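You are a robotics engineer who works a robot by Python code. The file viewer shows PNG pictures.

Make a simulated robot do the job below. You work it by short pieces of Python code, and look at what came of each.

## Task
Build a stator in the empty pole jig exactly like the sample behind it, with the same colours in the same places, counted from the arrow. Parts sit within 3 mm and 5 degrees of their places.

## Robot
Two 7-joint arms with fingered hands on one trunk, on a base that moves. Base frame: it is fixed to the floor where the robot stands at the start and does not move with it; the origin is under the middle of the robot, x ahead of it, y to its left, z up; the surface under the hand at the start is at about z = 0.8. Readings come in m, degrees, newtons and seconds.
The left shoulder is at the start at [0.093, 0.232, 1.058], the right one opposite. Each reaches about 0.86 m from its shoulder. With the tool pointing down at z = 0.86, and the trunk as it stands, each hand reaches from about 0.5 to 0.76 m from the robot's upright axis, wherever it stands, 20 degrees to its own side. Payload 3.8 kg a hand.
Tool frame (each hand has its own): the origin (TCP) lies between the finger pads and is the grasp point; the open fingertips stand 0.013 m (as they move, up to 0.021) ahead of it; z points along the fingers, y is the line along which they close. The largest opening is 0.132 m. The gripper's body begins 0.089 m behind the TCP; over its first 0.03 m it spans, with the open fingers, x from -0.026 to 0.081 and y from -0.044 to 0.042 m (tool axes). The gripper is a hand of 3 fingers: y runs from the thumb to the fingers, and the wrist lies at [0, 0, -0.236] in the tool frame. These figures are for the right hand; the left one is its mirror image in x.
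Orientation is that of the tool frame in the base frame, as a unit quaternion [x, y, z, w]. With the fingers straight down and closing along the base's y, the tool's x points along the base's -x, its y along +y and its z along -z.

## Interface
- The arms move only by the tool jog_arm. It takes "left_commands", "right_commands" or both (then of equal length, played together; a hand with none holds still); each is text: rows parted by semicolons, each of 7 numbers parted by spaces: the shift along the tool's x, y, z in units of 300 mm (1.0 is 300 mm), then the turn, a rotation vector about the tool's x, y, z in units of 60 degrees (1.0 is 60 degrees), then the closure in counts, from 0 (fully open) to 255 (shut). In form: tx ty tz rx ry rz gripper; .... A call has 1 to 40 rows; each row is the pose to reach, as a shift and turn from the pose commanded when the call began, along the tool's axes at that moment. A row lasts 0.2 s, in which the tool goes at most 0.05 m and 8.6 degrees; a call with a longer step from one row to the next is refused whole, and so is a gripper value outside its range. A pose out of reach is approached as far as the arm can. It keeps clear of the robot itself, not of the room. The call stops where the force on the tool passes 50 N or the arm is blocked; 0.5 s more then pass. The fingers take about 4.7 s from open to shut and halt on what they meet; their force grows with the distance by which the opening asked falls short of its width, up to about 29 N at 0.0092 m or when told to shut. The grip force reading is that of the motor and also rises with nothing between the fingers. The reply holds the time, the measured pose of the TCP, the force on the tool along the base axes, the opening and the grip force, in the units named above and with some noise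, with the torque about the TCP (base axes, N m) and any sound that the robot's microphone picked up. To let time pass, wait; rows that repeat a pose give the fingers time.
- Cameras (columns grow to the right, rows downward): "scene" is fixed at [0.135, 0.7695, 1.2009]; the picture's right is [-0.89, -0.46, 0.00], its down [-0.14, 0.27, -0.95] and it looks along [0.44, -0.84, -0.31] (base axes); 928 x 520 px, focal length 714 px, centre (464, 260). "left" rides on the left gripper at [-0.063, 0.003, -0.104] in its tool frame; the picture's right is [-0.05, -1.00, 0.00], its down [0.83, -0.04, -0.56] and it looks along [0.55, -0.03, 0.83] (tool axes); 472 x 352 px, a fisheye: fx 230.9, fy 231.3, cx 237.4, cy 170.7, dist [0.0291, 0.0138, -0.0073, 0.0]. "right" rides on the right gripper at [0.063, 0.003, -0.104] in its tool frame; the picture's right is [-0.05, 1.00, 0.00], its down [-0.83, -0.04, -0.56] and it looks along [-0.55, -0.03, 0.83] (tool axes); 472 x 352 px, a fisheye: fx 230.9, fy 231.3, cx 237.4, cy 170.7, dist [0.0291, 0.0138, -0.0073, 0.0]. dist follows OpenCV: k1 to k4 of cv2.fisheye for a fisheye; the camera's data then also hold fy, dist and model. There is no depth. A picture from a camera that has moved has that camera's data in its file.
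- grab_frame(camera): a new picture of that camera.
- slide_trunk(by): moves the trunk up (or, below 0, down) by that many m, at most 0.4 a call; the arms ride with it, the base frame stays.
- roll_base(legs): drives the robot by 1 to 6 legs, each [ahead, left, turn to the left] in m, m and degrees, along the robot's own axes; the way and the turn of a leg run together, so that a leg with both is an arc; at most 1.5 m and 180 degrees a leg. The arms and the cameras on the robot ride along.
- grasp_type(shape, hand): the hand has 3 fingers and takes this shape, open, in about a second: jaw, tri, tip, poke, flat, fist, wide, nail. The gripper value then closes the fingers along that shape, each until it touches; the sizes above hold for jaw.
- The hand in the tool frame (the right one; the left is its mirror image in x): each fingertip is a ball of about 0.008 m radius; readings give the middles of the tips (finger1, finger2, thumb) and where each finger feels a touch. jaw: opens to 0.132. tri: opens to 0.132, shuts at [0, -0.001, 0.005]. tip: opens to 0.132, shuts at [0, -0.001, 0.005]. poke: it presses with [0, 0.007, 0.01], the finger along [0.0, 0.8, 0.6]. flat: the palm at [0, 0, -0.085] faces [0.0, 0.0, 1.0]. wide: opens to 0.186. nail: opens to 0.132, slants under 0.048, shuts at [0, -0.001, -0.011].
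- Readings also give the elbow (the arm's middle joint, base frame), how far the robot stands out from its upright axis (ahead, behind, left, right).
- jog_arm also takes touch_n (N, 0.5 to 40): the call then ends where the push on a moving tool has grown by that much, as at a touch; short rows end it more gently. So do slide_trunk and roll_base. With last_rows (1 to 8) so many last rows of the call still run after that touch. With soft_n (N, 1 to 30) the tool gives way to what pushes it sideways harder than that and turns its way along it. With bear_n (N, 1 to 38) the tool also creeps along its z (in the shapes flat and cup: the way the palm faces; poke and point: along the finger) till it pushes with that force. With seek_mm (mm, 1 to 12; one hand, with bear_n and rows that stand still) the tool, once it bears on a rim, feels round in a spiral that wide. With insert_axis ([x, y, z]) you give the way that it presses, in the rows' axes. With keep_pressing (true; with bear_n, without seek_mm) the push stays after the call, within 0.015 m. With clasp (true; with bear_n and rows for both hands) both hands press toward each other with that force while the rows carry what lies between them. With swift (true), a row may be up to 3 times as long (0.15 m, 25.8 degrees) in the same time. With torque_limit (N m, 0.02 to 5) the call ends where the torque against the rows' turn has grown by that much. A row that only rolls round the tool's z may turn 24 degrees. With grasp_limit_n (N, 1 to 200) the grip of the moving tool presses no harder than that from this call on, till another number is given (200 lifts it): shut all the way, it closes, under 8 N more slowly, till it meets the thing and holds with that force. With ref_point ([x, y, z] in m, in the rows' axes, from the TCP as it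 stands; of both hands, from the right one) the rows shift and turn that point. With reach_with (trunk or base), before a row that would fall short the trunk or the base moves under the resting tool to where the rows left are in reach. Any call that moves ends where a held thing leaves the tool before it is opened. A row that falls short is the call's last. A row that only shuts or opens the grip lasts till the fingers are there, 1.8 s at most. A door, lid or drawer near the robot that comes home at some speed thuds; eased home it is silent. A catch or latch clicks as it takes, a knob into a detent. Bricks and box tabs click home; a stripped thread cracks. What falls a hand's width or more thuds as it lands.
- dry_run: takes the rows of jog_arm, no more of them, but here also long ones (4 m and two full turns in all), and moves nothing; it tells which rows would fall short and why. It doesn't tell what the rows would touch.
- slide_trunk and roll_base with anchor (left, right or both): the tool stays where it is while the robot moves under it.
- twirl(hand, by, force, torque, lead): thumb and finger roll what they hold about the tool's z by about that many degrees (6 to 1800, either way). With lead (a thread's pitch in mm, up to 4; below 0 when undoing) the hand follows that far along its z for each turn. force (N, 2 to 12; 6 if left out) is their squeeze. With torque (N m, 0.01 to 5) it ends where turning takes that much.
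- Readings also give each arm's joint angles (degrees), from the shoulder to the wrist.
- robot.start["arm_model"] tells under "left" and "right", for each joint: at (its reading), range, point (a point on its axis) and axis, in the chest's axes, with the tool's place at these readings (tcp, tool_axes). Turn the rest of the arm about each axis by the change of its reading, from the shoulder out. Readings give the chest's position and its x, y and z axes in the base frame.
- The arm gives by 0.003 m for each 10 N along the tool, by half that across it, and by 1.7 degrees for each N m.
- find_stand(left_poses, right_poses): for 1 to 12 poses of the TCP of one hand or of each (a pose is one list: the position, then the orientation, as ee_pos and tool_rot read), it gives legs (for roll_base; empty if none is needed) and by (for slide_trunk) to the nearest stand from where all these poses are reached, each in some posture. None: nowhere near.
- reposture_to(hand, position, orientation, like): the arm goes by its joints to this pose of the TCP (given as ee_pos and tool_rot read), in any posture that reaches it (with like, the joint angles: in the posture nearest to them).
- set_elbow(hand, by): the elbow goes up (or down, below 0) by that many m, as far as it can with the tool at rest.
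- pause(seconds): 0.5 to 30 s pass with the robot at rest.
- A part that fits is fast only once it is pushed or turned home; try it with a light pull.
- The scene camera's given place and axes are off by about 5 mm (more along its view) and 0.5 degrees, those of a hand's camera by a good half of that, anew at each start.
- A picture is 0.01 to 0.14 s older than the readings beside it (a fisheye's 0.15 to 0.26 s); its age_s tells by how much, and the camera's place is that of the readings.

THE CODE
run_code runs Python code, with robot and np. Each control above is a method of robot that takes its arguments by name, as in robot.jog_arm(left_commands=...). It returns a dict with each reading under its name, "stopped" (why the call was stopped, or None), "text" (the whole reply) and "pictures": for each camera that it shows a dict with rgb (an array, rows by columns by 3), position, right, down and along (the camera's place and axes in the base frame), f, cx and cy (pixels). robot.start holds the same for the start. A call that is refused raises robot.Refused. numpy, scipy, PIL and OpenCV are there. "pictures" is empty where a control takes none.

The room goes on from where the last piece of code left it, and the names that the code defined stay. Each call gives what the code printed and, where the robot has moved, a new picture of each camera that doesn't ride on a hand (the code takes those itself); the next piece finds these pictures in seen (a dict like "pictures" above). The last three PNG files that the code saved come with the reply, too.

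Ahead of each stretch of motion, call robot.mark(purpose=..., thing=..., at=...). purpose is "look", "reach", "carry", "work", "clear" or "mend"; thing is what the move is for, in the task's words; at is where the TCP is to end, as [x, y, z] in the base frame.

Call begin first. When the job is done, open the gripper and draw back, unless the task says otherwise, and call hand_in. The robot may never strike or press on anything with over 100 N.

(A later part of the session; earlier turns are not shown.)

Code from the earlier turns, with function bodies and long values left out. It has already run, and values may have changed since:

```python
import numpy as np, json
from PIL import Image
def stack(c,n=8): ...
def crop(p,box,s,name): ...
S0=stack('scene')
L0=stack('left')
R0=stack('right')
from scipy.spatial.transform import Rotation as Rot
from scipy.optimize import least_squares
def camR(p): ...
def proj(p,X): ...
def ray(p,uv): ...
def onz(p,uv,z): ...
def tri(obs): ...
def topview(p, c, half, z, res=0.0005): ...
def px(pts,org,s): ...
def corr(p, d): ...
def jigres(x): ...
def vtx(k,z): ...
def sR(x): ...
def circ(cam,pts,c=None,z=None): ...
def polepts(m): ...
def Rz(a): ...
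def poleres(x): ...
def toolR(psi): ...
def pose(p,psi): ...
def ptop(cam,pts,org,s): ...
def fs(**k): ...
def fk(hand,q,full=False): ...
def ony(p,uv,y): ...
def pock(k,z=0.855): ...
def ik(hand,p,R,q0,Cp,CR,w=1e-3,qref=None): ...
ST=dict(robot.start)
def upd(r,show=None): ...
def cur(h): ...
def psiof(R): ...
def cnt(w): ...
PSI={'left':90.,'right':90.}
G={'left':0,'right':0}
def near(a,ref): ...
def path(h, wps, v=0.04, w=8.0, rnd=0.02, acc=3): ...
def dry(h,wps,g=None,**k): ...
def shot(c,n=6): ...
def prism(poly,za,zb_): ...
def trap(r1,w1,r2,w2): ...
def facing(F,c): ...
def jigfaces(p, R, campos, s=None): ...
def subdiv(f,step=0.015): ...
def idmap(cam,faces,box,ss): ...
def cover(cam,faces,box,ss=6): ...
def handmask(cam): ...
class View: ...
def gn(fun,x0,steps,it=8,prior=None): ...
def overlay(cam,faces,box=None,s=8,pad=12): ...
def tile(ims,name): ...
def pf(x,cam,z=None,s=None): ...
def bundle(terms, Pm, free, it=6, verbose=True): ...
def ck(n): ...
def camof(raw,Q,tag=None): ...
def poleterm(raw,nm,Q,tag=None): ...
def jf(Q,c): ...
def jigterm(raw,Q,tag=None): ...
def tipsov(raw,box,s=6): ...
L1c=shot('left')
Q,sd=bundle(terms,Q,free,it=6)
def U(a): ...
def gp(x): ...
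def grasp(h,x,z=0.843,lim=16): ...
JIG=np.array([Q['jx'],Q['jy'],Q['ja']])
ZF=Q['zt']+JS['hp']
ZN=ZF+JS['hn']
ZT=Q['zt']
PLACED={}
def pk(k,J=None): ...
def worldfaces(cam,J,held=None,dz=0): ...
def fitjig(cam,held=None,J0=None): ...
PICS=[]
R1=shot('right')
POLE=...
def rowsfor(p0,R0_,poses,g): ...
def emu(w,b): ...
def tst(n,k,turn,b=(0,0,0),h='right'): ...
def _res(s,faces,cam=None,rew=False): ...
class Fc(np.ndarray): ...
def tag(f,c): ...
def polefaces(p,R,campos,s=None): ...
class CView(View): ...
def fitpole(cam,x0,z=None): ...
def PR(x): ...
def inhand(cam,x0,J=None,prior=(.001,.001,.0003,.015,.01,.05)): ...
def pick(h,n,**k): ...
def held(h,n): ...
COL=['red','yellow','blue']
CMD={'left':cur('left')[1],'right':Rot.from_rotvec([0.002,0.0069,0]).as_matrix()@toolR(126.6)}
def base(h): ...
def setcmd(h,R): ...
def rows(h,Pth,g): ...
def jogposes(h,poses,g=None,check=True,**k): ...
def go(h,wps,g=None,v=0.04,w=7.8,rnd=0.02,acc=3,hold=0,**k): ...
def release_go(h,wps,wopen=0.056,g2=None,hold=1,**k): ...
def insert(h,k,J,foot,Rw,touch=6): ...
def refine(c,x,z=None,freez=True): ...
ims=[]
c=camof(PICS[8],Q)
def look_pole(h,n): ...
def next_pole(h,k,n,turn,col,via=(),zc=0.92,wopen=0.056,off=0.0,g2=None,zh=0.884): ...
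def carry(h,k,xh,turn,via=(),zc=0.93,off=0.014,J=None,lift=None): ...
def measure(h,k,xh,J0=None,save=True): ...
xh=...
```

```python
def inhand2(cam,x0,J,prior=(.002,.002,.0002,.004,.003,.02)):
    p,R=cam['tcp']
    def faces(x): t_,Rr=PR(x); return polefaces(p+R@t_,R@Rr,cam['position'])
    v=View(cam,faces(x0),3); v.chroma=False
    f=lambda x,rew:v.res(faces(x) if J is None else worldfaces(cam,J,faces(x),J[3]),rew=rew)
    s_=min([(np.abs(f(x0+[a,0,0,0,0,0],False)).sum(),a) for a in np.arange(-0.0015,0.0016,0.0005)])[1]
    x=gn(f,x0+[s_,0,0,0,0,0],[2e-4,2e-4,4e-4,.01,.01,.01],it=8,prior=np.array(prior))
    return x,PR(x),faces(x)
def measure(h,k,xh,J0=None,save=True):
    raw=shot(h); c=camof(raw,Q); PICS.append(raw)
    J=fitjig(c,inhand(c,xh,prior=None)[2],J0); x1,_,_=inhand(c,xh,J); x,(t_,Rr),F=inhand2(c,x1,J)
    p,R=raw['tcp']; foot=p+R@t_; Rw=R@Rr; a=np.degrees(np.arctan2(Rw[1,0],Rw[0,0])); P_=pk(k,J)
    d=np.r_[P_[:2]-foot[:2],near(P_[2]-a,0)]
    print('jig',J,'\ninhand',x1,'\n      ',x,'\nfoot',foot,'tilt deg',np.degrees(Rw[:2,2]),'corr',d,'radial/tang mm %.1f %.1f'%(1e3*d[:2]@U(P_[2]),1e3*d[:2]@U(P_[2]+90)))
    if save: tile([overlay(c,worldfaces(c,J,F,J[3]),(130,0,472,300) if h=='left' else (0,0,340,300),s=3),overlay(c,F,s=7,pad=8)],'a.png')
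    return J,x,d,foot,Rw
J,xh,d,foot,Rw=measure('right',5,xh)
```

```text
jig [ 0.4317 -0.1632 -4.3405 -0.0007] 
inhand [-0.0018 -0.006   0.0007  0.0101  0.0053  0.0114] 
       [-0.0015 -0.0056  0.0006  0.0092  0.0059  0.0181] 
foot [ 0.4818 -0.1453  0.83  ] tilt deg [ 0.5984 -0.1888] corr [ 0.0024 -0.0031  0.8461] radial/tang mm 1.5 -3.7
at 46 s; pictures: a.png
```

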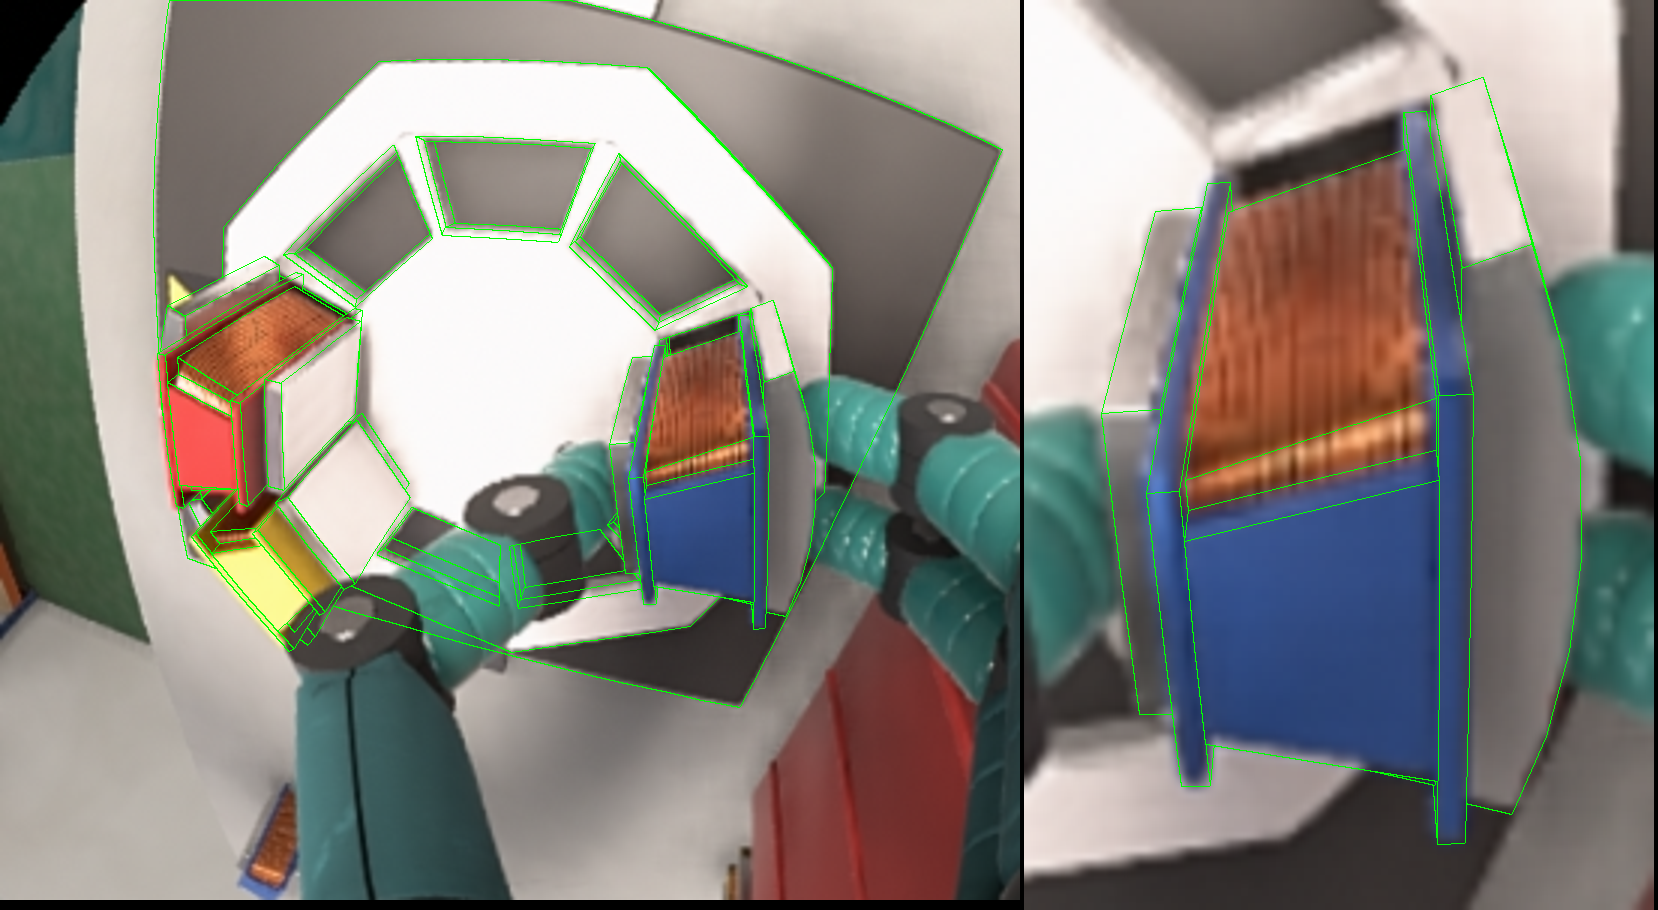

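```python
dz=insert('right',5,J,foot,Rw)
c=camof(PICS[8],Q); c['position']=c['position']+[0,0,0.0047]
print('lip near',tri([(c,px((415,765),(0,110),7)),(camof(R0,Q),px((1402,965),(0,60),6))]))
print('top corner',tri([(c,px((222,1068),(0,110),7)),(camof(R0,Q),px((1395,1082),(0,60),6)),(camof(S0,Q),px((428,180),(470,160),5))]))
print('base',onz(c,px([(660,482),(275,640)],(0,110),7),0.8))
for z in (0.855,0.86,0.865,0.87): print(z,onz(c,px([(420,758),(100,855)],(0,110),7),z))
```

```text
t 48.5 stopped: stopped in row 11 (right hand): the force on the tool changed by as much as was asked; the commanded pose now lies on the row's line, as far along as the tool got | pos [ 0.4894 -0.1454  0.8569] psi 16.42 zaxis [ 0.0052 -0.0064] F [-0.2, -0.6, -1.1] T [-0.01, 0.0, -0.02] open 0.0292 gf 16.0 q [116.6, 65.7, -75.8, 109.4, 98.1, -88.6, 53.6]
    {'right_touch': [[0.0108, 0.0135, 0.0047], [-0.011, 0.0139, 0.0051], [0.0005, -0.0201, 0.0041]], "right joints allow a turn about the tool's z of": [120.0, -220.0], 'stopped in row 11 (right hand)': "the force on the tool changed by as much as was asked; the commanded pose now lies on the row's line, as far along as the tool got"}
foot rel pocket mm: radial -0.1 tang -0.1 z 1.7
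lip near (array([ 0.5525, -0.3435,  0.8675]), [array([ 1. , -0.1]), array([-0.3,  0.4])])
top corner (array([ 0.5489, -0.3439,  0.9199]), [array([ 1.5, -1.1]), array([-0.1,  1.2]), array([0.4, 0.1])])
base [[ 0.5484 -0.3412  0.8   ]
 [ 0.6794 -0.351   0.8   ]]
0.855 [[ 0.573  -0.3386  0.855 ]
 [ 0.7013 -0.348   0.855 ]]
0.86 [[ 0.5645 -0.3409  0.86  ]
 [ 0.688  -0.35    0.86  ]]
0.865 [[ 0.5559 -0.3433  0.865 ]
 [ 0.6747 -0.3521  0.865 ]]
0.87 [[ 0.5473 -0.3457  0.87  ]
 [ 0.6614 -0.3541  0.87  ]]
at 48 s; pictures: scene, c.png
```

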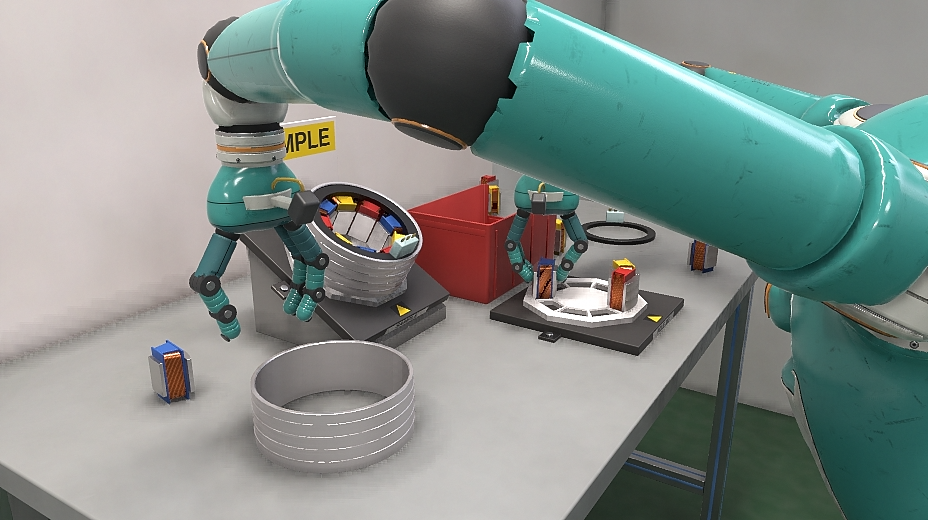

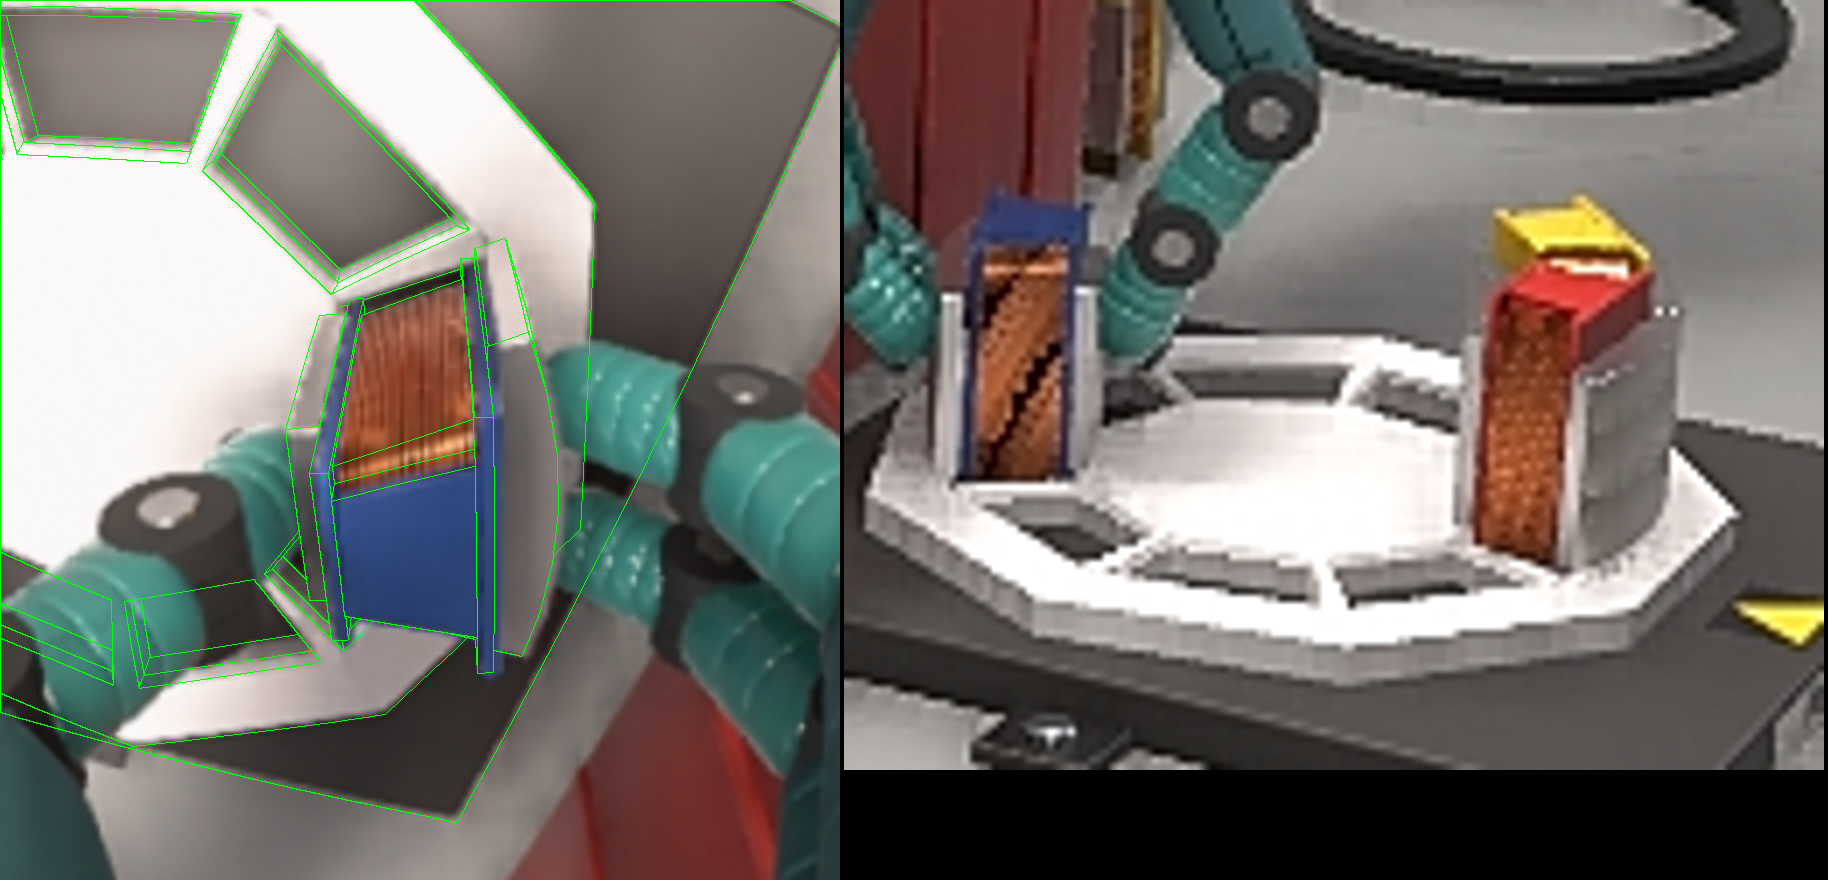

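```python
TILT={'left':np.zeros(2),'right':np.zeros(2)}
def tR(psi,tl): return toolR(psi)@Rot.from_rotvec(np.radians([tl[0],tl[1],0])).as_matrix()
def go(h,wps,g=None,v=0.04,w=7.8,rnd=0.02,acc=3,hold=0,tilt=None,test=False,**k):
    Pth=path(h,wps,v,w,rnd,acc); n=len(Pth); t1=TILT[h] if tilt is None else np.array(tilt,float)
    f=np.clip((np.arange(1,n+1)/n-0.25)/0.6,0,1); f=f*f*(3-2*f)
    if hold: Pth=np.vstack([Pth]+[Pth[-1:]]*hold); f=np.r_[f,np.ones(hold)]
    poses=[(a[:3],tR(a[3],TILT[h]+(t1-TILT[h])*u)) for a,u in zip(Pth,f)]
    if test: print(len(poses),robot.dry_run(**{h+'_commands':rowsfor(*base(h),poses,G[h])})['text'].split('\n')[0]); return Pth
    r=jogposes(h,poses,g(Pth) if callable(g) else g,**k); TILT[h]=t1; return r
def letgo(h,k,wopen=0.056,zc=0.92):
    PLACED[k]=COL[k%3]; p,R=base(h)
    robot.mark(purpose='clear',thing=COL[k%3]+' pole',at=[float(p[0]),float(p[1]),zc]); jogposes(h,[(p,R)],cnt(wopen)); return p
POLE['Y2']=np.array([0.566,-0.407,68.5]); x=POLE['Y2']; g_=gp(x)-0.003*U(x[2])
p=letgo('right',5,0.045)
robot.mark(purpose='reach',thing='yellow pole',at=[float(g_[0]),float(g_[1]),0.844])
go('right',[(p[0],p[1],0.915,PSI['right']),(0.48,-0.20,0.94,25),(0.495,-0.37,0.94,55),(g_[0],g_[1]-0.006,0.925,x[2]),(*g_,0.888,x[2])],hold=2,tilt=(-5,0))
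x=look_pole('right','Y2'); crop(PICS[-1],(0,0,472,352),3,'b.png')
```

```text
t 49.8 stopped: None | pos [ 0.4894 -0.1454  0.8568] psi 16.42 zaxis [ 0.0052 -0.0064] F [0.4, -0.6, -0.4] T [-0.02, 0.01, 0.03] open 0.0444 gf 0.1 q [116.6, 65.6, -75.8, 109.4, 98.1, -88.7, 53.6]
    {'left_mean force': [-0.11, -0.04, 0.08], 'right_mean force': [0.1, -0.04, -0.13], "right joints allow a turn about the tool's z of": [120.0, -220.0]}
t 52.6 stopped: None | pos [ 0.5658 -0.406   0.8879] psi 68.19 zaxis [0.0316 0.0794] F [-0.2, -0.8, -0.2] T [-0.03, 0.01, 0.0] open 0.0443 gf 0.0 q [107.0, 87.5, -70.0, 81.8, 102.8, -90.3, -47.7]
    {'left_mean force': [0.08, -0.24, -0.27], 'right_mean force': [0.03, 0.03, 0.0], "right joints allow a turn about the tool's z of": [220.0, -120.0]}
Y2 [ 0.5732 -0.4071 67.6248] z 0.7988931723994528 moved [ 0.0072 -0.0001 -0.8752] rms 7.2
at 53 s; pictures: scene, a.png, b.png
```

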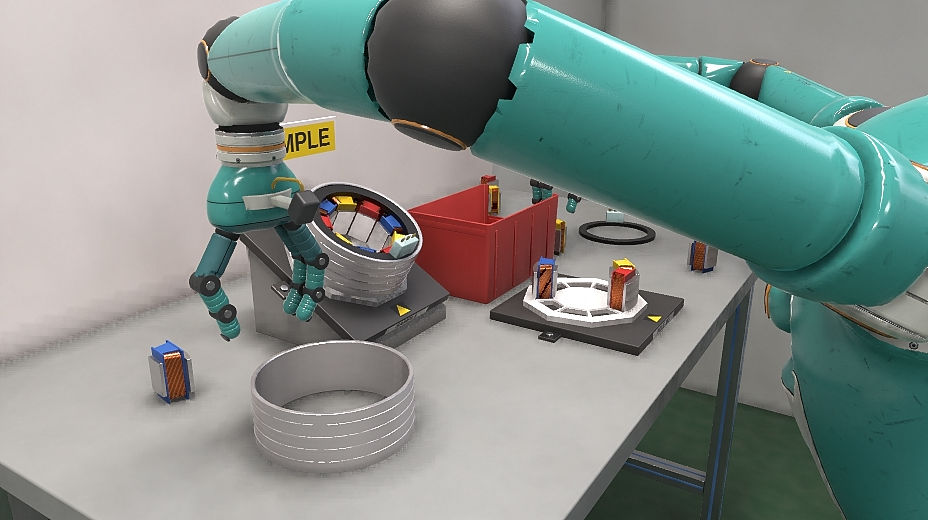

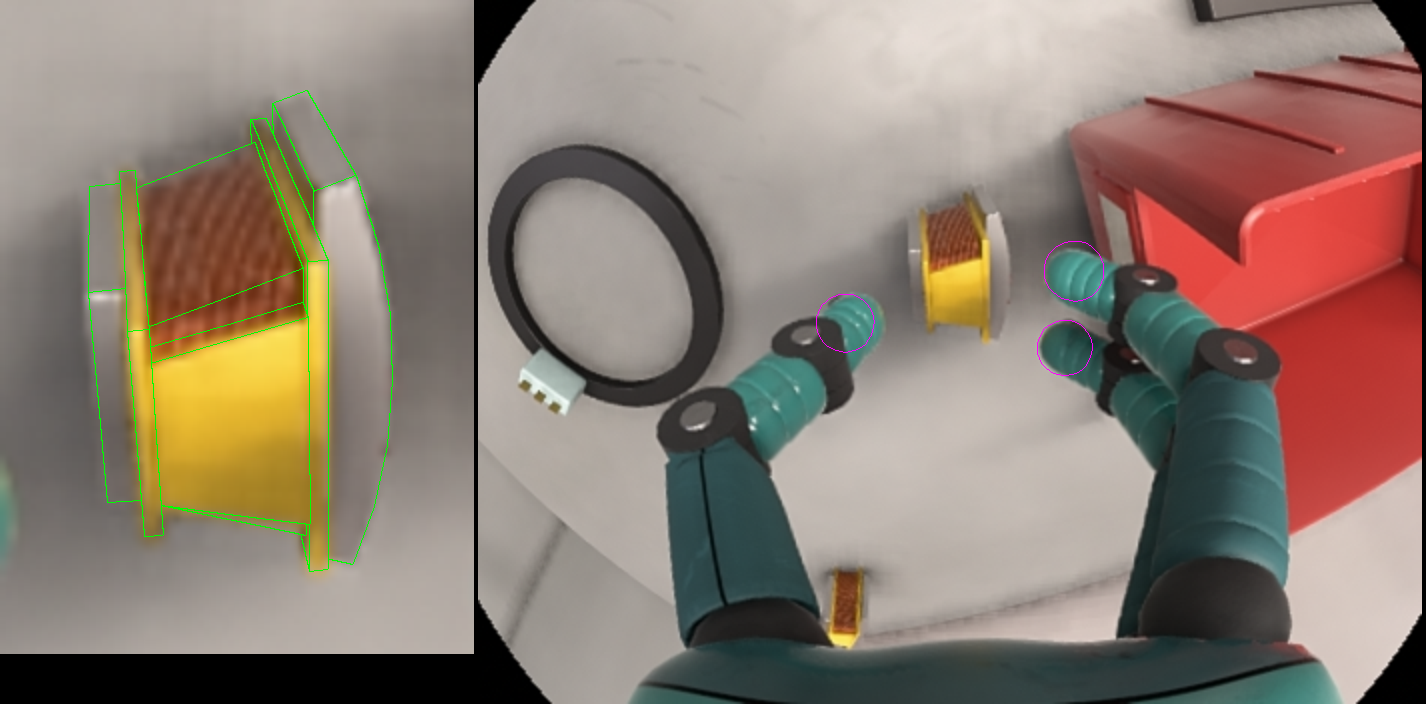

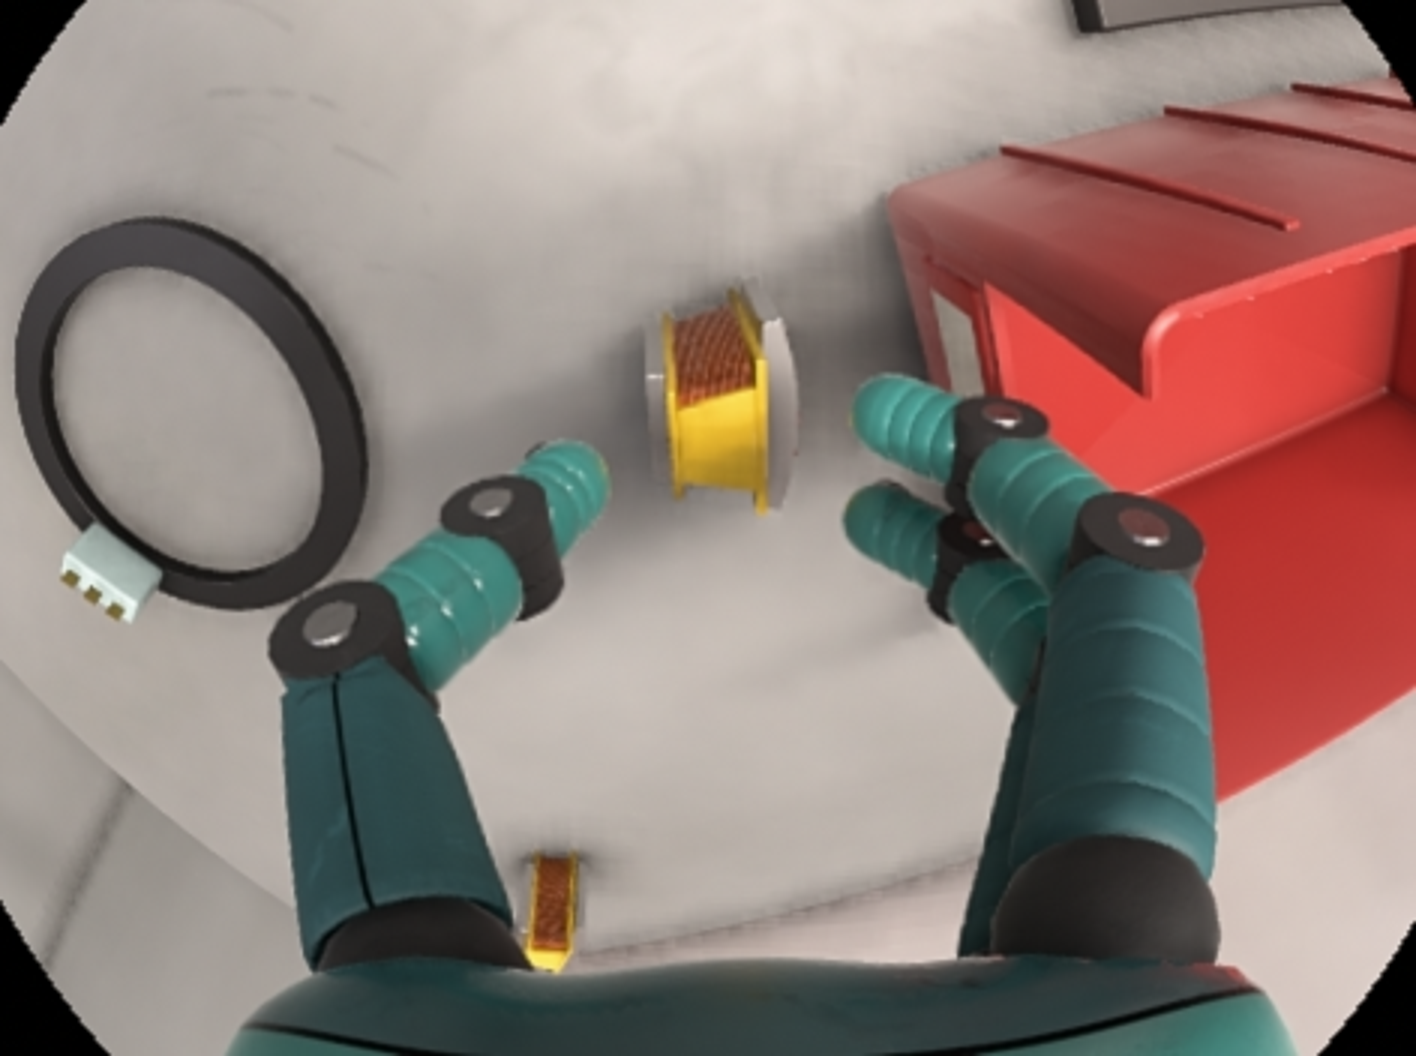

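```python
print([(i,p['name'],p['tcp'][0].round(3)) for i,p in enumerate(PICS)])
def jpts(J):
    a=np.radians(200+40*np.arange(9)+J[2]); return np.c_[J[0]+0.08*np.cos(a),J[1]+0.08*np.sin(a),np.full(9,ZN+J[3])]
OBS=[]; keepP=dict(PLACED)
for raw,pl,hd in ((L0,[],0),(L1c,[],0),(R0,[],0),(S0,[],0),(PICS[0],[],1),(PICS[1],[],1),(PICS[7],[0],1),(PICS[11],[0,1],1),(PICS[12],[0,1],1)):
    PLACED.clear(); PLACED.update({k:1 for k in pl}); c=camof(raw,Q)
    J_=fitjig(c,inhand(c,np.array([0,-0.004,0.001,0,0,0]),prior=None)[2] if hd else None); print(raw['name'],J_); OBS.append((raw,proj(c,jpts(J_))))
PLACED.clear(); PLACED.update(keepP)
def calres(x):
    d={'scene':x[4:10],'left':x[10:16],'right':x[16:22]}; r=[]
    for i,(raw,uv) in enumerate(OBS):
        e=x[22+6*i:28+6*i]; r+=list(((proj(corr(corr(raw,d[raw['name']]),e),jpts(x[:4]))-uv)/0.4).ravel())+list(e[:3]/0.0004)+list(e[3:]/0.001)
    r+=list(x[4:7]/0.004)+list(x[7:10]/0.007)
    for o in (10,16): r+=list(x[o:o+3]/0.002)+list(x[o+3:o+6]/0.004)
    return np.array(r)
f=least_squares(calres,np.r_[JIG,0,[Q[k] for n in('scene','left','right') for k in ck(n)],np.zeros(6*len(OBS))])
print(f.x[:4]); print(f.x[4:].reshape(-1,6)); print(f.cost); CAL=f.x.copy()
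Q2=dict(Q); Q2.update(dict(zip([k for n in('scene','left','right') for k in ck(n)],CAL[4:22])))
for q_ in (Q,Q2):
    c=camof(PICS[-1],q_); print(refine(c,fitpole(c,POLE['Y2'])[0]),'wrap',onz(c,px([(1143,395),(1150,330)],(0,0),3),0.921),'lip',onz(c,px([(983,285),(1000,395)],(0,0),3),0.867))
print(fitpole(camof(R1,Q2),POLE['Y2']))
for a in (50,230):
    print('Y3',fitpole(c,(0.795,-0.605,a)),fitpole(camof(S0,Q2),(0.792,-0.605,a)))
crop(PICS[-1],(165,275,205,330),16,'a.png')
```

```text
[(0, 'left', array([ 0.373, -0.156,  0.87 ])), (1, 'left', array([ 0.374, -0.157,  0.857])), (2, 'right', array([ 0.302, -0.32 ,  1.07 ])), (3, 'right', array([ 0.3  , -0.72 ,  0.884])), (4, 'right', array([ 0.3  , -0.72 ,  0.884])), (5, 'right', array([ 0.302, -0.725,  0.844])), (6, 'right', array([ 0.37 , -0.201,  0.874])), (7, 'right', array([ 0.382, -0.193,  0.858])), (8, 'right', array([ 0.367, -0.342,  0.883])), (9, 'right', array([ 0.365, -0.343,  0.844])), (10, 'right', array([ 0.487, -0.142,  0.874])), (11, 'right', array([ 0.487, -0.142,  0.874])), (12, 'right', array([ 0.489, -0.145,  0.857])), (13, 'right', array([ 0.566, -0.406,  0.888]))]
left [ 0.4305 -0.1607 -4.3612  0.    ]
left [ 0.4296 -0.1605 -4.3647  0.0006]
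right [ 0.4305 -0.1605 -4.3026 -0.0003]
scene [ 0.4309 -0.1594 -4.7346  0.0005]
left [ 0.4308 -0.1642 -4.4857  0.    ]
left [ 0.4301 -0.1639 -4.3314 -0.0004]
right [ 0.4272 -0.1602 -4.4246 -0.002 ]
right [ 0.4316 -0.1631 -4.3659 -0.0007]
right [ 0.4318 -0.1624 -4.4195 -0.002 ]
[ 0.43   -0.1615 -4.423   0.0002]
[[ 0.0029  0.0036  0.0008 -0.01   -0.0069 -0.0061]
 [ 0.0024 -0.0011 -0.0008 -0.0031  0.0026  0.0002]
 [-0.003  -0.002  -0.002   0.0012 -0.0024 -0.0028]
 [ 0.0003  0.0008  0.0005 -0.0017  0.0002  0.0007]
 [ 0.0003  0.0005  0.0003 -0.0003  0.0006 -0.0005]
 [ 0.      0.0002  0.0001 -0.0004 -0.0002  0.0002]
 [ 0.      0.      0.     -0.0002 -0.0001 -0.0001]
 [-0.0005 -0.0008 -0.0003  0.001  -0.0004 -0.0007]
 [ 0.     -0.0005 -0.0005  0.0008 -0.0002  0.0005]
 [-0.0002 -0.0004 -0.0006  0.0005 -0.0002 -0.0003]
 [ 0.0002 -0.0004  0.0004  0.0004  0.0003  0.0003]
 [-0.0001  0.0006 -0.     -0.0005 -0.     -0.0004]]
32.583955231061196
[ 0.5733 -0.4071 67.5001  0.7981] wrap [[ 0.558  -0.3454  0.921 ]
 [ 0.5492 -0.3433  0.921 ]] lip [[ 0.559  -0.3449  0.867 ]
 [ 0.5839 -0.3473  0.867 ]]
[ 0.5708 -0.4076 67.5226  0.8   ] wrap [[ 0.557  -0.3451  0.921 ]
 [ 0.548  -0.3428  0.921 ]] lip [[ 0.5575 -0.345   0.867 ]
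 [ 0.5827 -0.3474  0.867 ]]
(array([ 0.5692, -0.4103, 64.2103]), np.float64(4.509207305325966))
Y3 (array([ 0.7949, -0.6071, 44.6088]), np.float64(6.138859457374115)) (array([  0.789 ,  -0.6357, -17.7497]), np.float64(30.278896048213632))
Y3 (array([  0.7958,  -0.6057, 231.3934]), np.float64(7.513542973916147)) (array([  0.7969,  -0.6344, 195.8837]), np.float64(22.069422424068737))
at 53 s; pictures: a.png
```

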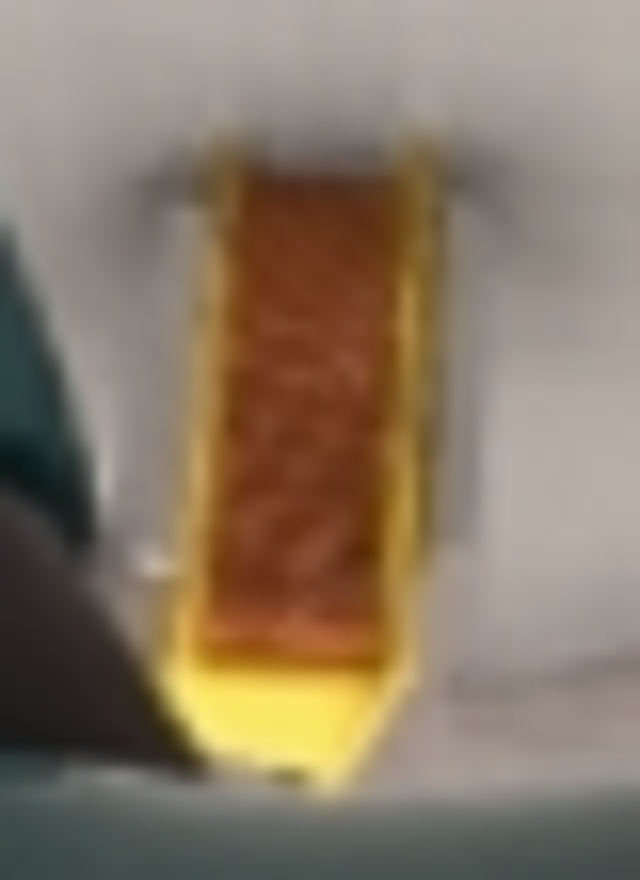

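```python
Q=Q2; JIG=CAL[:3].copy()
POLE['Y2']=x=np.array([0.5708,-0.4076,67.6]); g_=gp(x)-0.002*U(x[2])
r=go('right',[(*g_,0.872,x[2]),(*g_,0.844,x[2])],v=0.008,acc=1,rnd=0.006,touch_n=4)
if not r['stopped']:
    jogposes('right',[base('right')]*2,255,grasp_limit_n=16); xh=held('right','Y2')
```

```text
t 54.8 stopped: None | pos [ 0.5718 -0.4094  0.843 ] psi 67.60 zaxis [0.03   0.0796] F [-0.8, 0.2, 1.5] T [-0.04, 0.0, 0.01] open 0.0443 gf 0.1 q [102.1, 86.1, -70.6, 81.6, 101.5, -84.9, -47.8]
    {"right joints allow a turn about the tool's z of": [220.0, -120.0]}
t 56.2 stopped: None | pos [ 0.572  -0.4093  0.8433] psi 67.49 zaxis [0.0301 0.0796] F [0.5, 0.5, -0.3] T [-0.01, 0.02, 0.0] open 0.029 gf 15.9 q [102.2, 86.1, -70.6, 81.6, 101.5, -84.9, -47.8]
    {'left_mean force': [0.24, -0.05, -0.22], 'right_mean force': [0.16, 0.61, 0.0], 'right_touch': [[0.0099, 0.0169, 0.0049], [-0.0105, 0.0176, 0.0057], [-0.0001, -0.017, 0.0045]], "right joints allow a turn about the tool's z of": [220.0, -120.0]}
shift [-0.0004 -0.0026 -0.6192] 
xh [ 0.0012 -0.0014  0.0003  0.0851 -0.003   0.0089] 
x6 [ 0.0011 -0.0013  0.0006  0.0683 -0.0115 -0.0031]
at 56 s; pictures: scene, b.png
```

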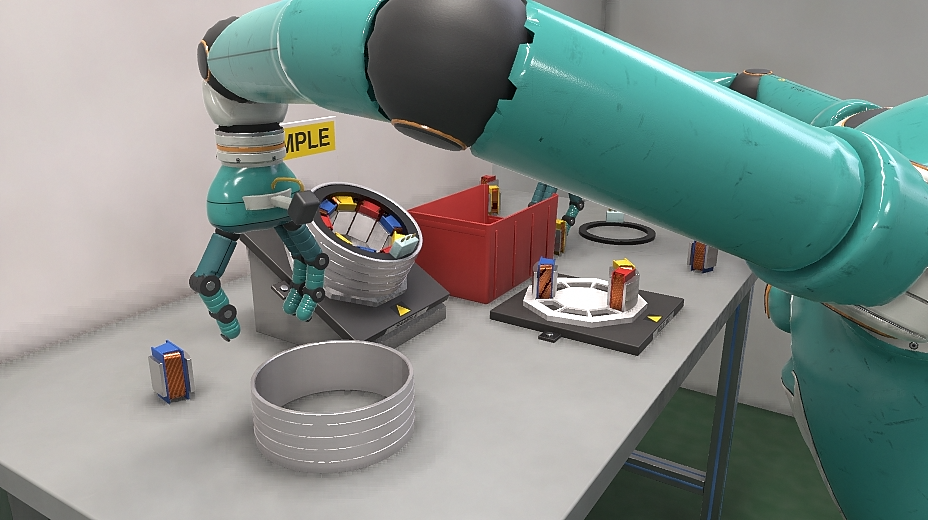

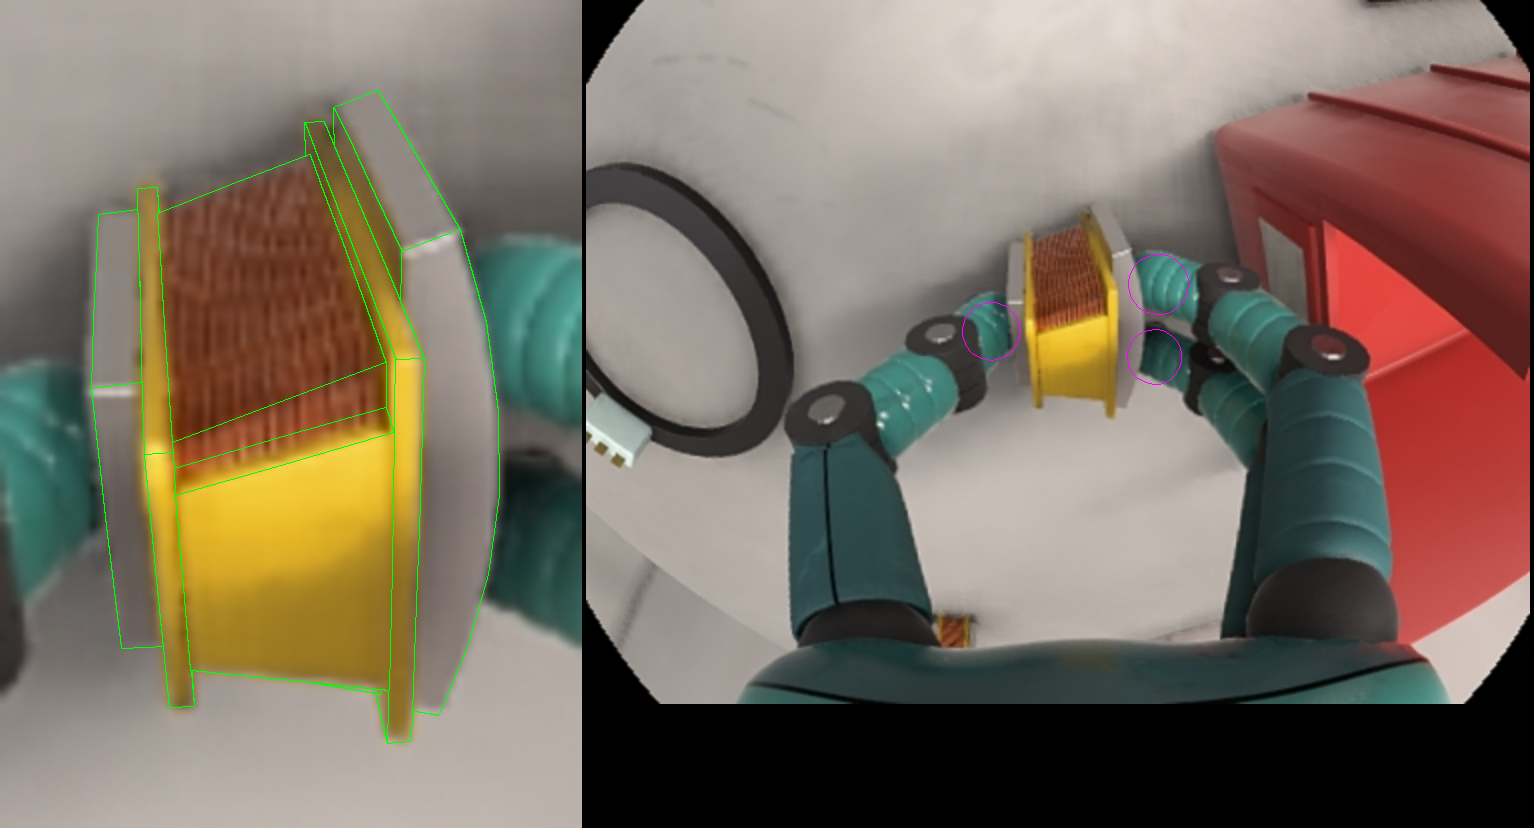

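```python
def carry(h,k,xh,turn,via=(),zc=0.93,off=0.014,tof=0.0,J=None,lift=None,test=False):
    P_=pk(k,J); a=near(P_[2],turn); t_=P_[:2]-(tR(a,TILT[h])@PR(xh)[0])[:2]; p,_=cur(h); e=off*U(a)+tof*U(a+90); o=t_+e; o2=t_+1.5*e
    if not test: robot.mark(purpose='carry',thing=COL[k%3]+' pole',at=[float(t_[0]),float(t_[1]),0.857])
    go(h,([] if lift is False else [lift or (p[0],p[1],zc,PSI[h])])+list(via)+[(*o2,zc,a),(*o,0.875,a)],v=0.04,hold=2,test=test)
    if not test: return measure(h,k,xh,None if J is None else J[:3])
def insert(h,k,J,foot,Rw,touch=6):
    p,R=cur(h); P_=pk(k,J); rv=Rot.from_matrix(Rz(np.radians(P_[2]))@Rw.T).as_rotvec(); n=np.linalg.norm(rv[:2]); rv[:2]*=max(0.5,1-0.008/max(n,1e-9)); dR=Rot.from_rotvec(rv).as_matrix()
    off=dR@(p-foot); R2=dR@CMD[h]; zf=ZF+0.0005; u=U(P_[2]); t=U(P_[2]+90); ro=(foot[:2]-P_[:2])@u; to=(foot[:2]-P_[:2])@t; z0_=max(foot[2],zf+0.0125)
    pts=[np.r_[P_[:2]+u*ro*f_+t*to*f_**2,z0_+(zf+0.0125-z0_)*(1-f_)] for f_ in (0.7,0.4,0.15,0.02)]+[np.r_[P_[:2],zf+z] for z in (0.0115,0.009,0.006,0.003,0.0005,-0.0015,-0.004)]
    r=jogposes(h,[(a+off,R2) for a in pts],touch_n=touch)
    p2,R3=cur(h); f2=p2+R3@R.T@(foot-p); e=f2-np.r_[P_[:2],zf]; print('foot rel pocket mm: radial %.1f tang %.1f z %.1f'%(1e3*e[:2]@u,1e3*e[:2]@t,1e3*e[2]))
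    raw=shot(h); PICS.append(raw); c=camof(raw,Q); J2=fitjig(c,pf(P_,c,zf),J[:3]); S=shot('scene')
    tile([overlay(c,worldfaces(c,J2,pf(pk(k,J2),c,ZF+J2[3]),J2[3]),(130,40,340,260),s=4),np.array(Image.fromarray(S['rgb']).crop((520,230,660,340)).resize((980,770),Image.BICUBIC))],'c.png')
    return e[2]
J,xh,d,foot,Rw=carry('right',4,xh,-25,lift=(0.568,-0.428,0.895,66),via=[(0.485,-0.39,0.93,40),(0.47,-0.27,0.925,-5)],zc=0.91,off=0.004,tof=-0.008)
```

```text
t 59.9 stopped: None | pos [ 0.4798 -0.1936  0.8748] psi -24.29 zaxis [ 0.0827 -0.0322] F [0.2, 0.2, -3.0] T [0.01, -0.01, -0.02] open 0.0286 gf 15.9 q [115.0, 74.7, -72.2, 117.3, 95.5, -90.1, 93.5]
    {'left_mean force': [0.03, 0.01, 0.34], 'right_mean force': [0.07, 0.34, -3.32], 'right_touch': [[0.0106, 0.0175, 0.0055], [-0.0103, 0.0174, 0.0044], [-0.0004, -0.0163, 0.0037]], "right joints allow a turn about the tool's z of": [80.0, -260.0]}
jig [ 0.4307 -0.1608 -4.393   0.0002] 
inhand [-0.0007 -0.0029  0.0002  0.0537 -0.0037 -0.003 ] 
       [ 0.0004 -0.0029  0.      0.0552 -0.004  -0.0019] 
foot [ 0.4786 -0.1926  0.8315] tilt deg [-1.7617  0.7613] corr [ 0.0018  0.0092 -0.2226] radial/tang mm -2.2 9.1
at 60 s; pictures: scene, a.png
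```

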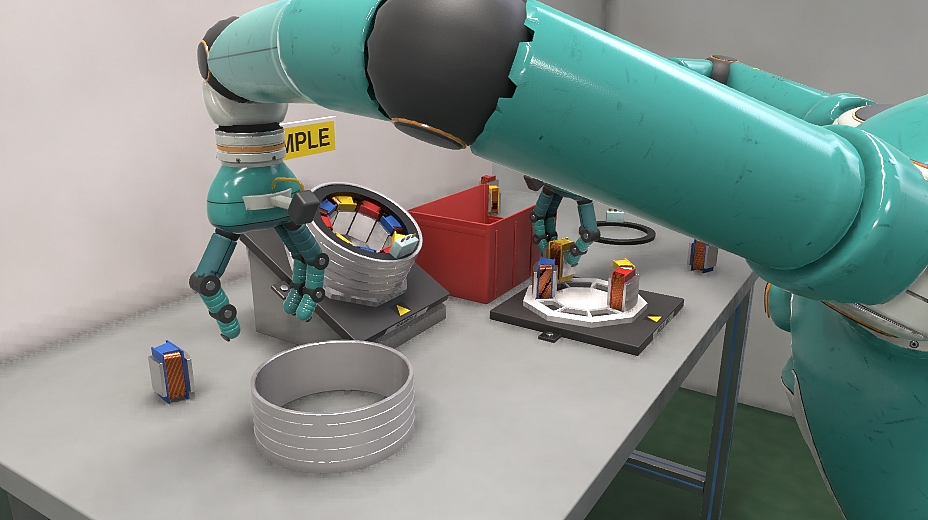

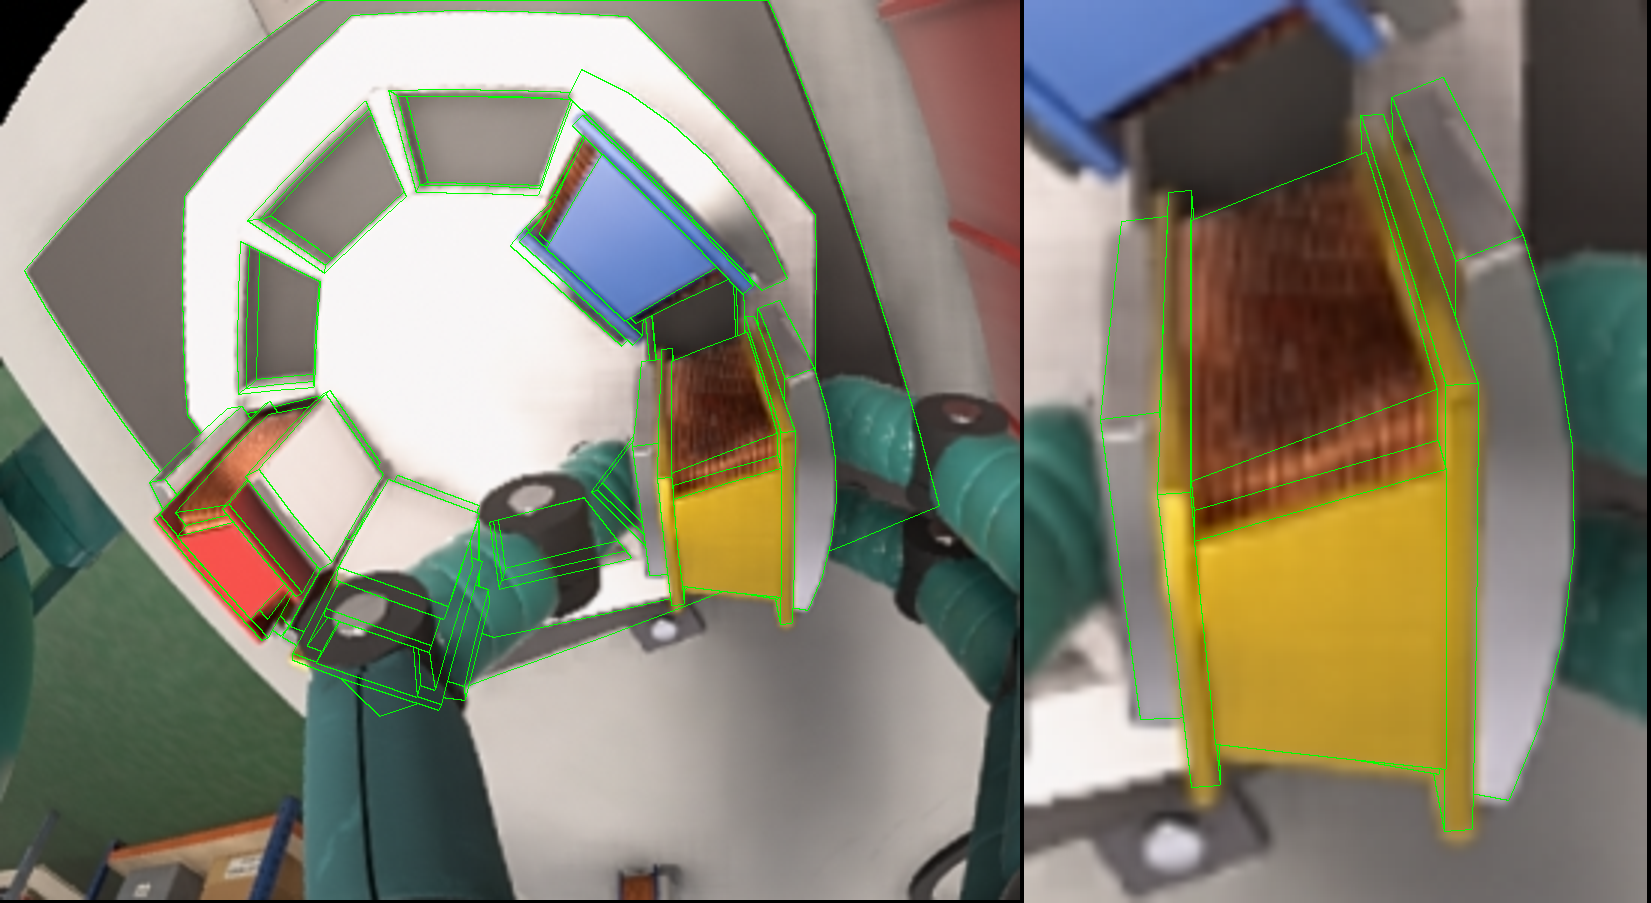

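```python
def measure(h,k,xh,J0=None,save=True):
    raw=shot(h); c=camof(raw,Q); PICS.append(raw)
    J=fitjig(c,inhand(c,xh,prior=None)[2],J0); x1,_,_=inhand(c,xh,J); x2,_,_=inhand2(c,x1,J); x,(t_,Rr),F=inhand(c,(x1+x2)/2,prior=None)
    p,R=raw['tcp']; foot=p+R@t_; Rw=R@Rr; a=np.degrees(np.arctan2(Rw[1,0],Rw[0,0])); P_=pk(k,J)
    d=np.r_[P_[:2]-foot[:2],near(P_[2]-a,0)]
    print('jig',J,'\ninhand',x1,'\n      ',x2,'\nfoot',foot,'tilt deg',np.degrees(Rw[:2,2]),'corr',d,'radial/tang mm %.1f %.1f'%(1e3*d[:2]@U(P_[2]),1e3*d[:2]@U(P_[2]+90)))
    if save: tile([overlay(c,worldfaces(c,J,F,J[3]),(130,0,472,300) if h=='left' else (0,0,340,300),s=3),overlay(c,F,s=7,pad=8)],'a.png')
    return J,x,d,foot,Rw
foot=foot+cur('right')[1]@[-0.0005,0,0]
dz=insert('right',4,J,foot,Rw)
```

```text
t 62.8 stopped: stopped in row 11 (right hand): the force on the tool changed by as much as was asked; the commanded pose now lies on the row's line, as far along as the tool got | pos [ 0.4832 -0.1855  0.8568] psi -24.59 zaxis [ 0.0594 -0.026 ] F [0.4, -0.6, -1.8] T [-0.01, -0.01, -0.01] open 0.0286 gf 16.4 q [113.2, 72.5, -72.9, 115.5, 94.7, -89.0, 93.7]
    {'right_touch': [[0.0111, 0.0172, 0.0049], [-0.0108, 0.0164, 0.0055], [0.0003, -0.0172, 0.004]], "right joints allow a turn about the tool's z of": [80.0, -260.0], 'stopped in row 11 (right hand)': "the force on the tool changed by as much as was asked; the commanded pose now lies on the row's line, as far along as the tool got"}
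foot rel pocket mm: radial 0.9 tang -1.0 z 0.8
at 63 s; pictures: scene, c.png
```

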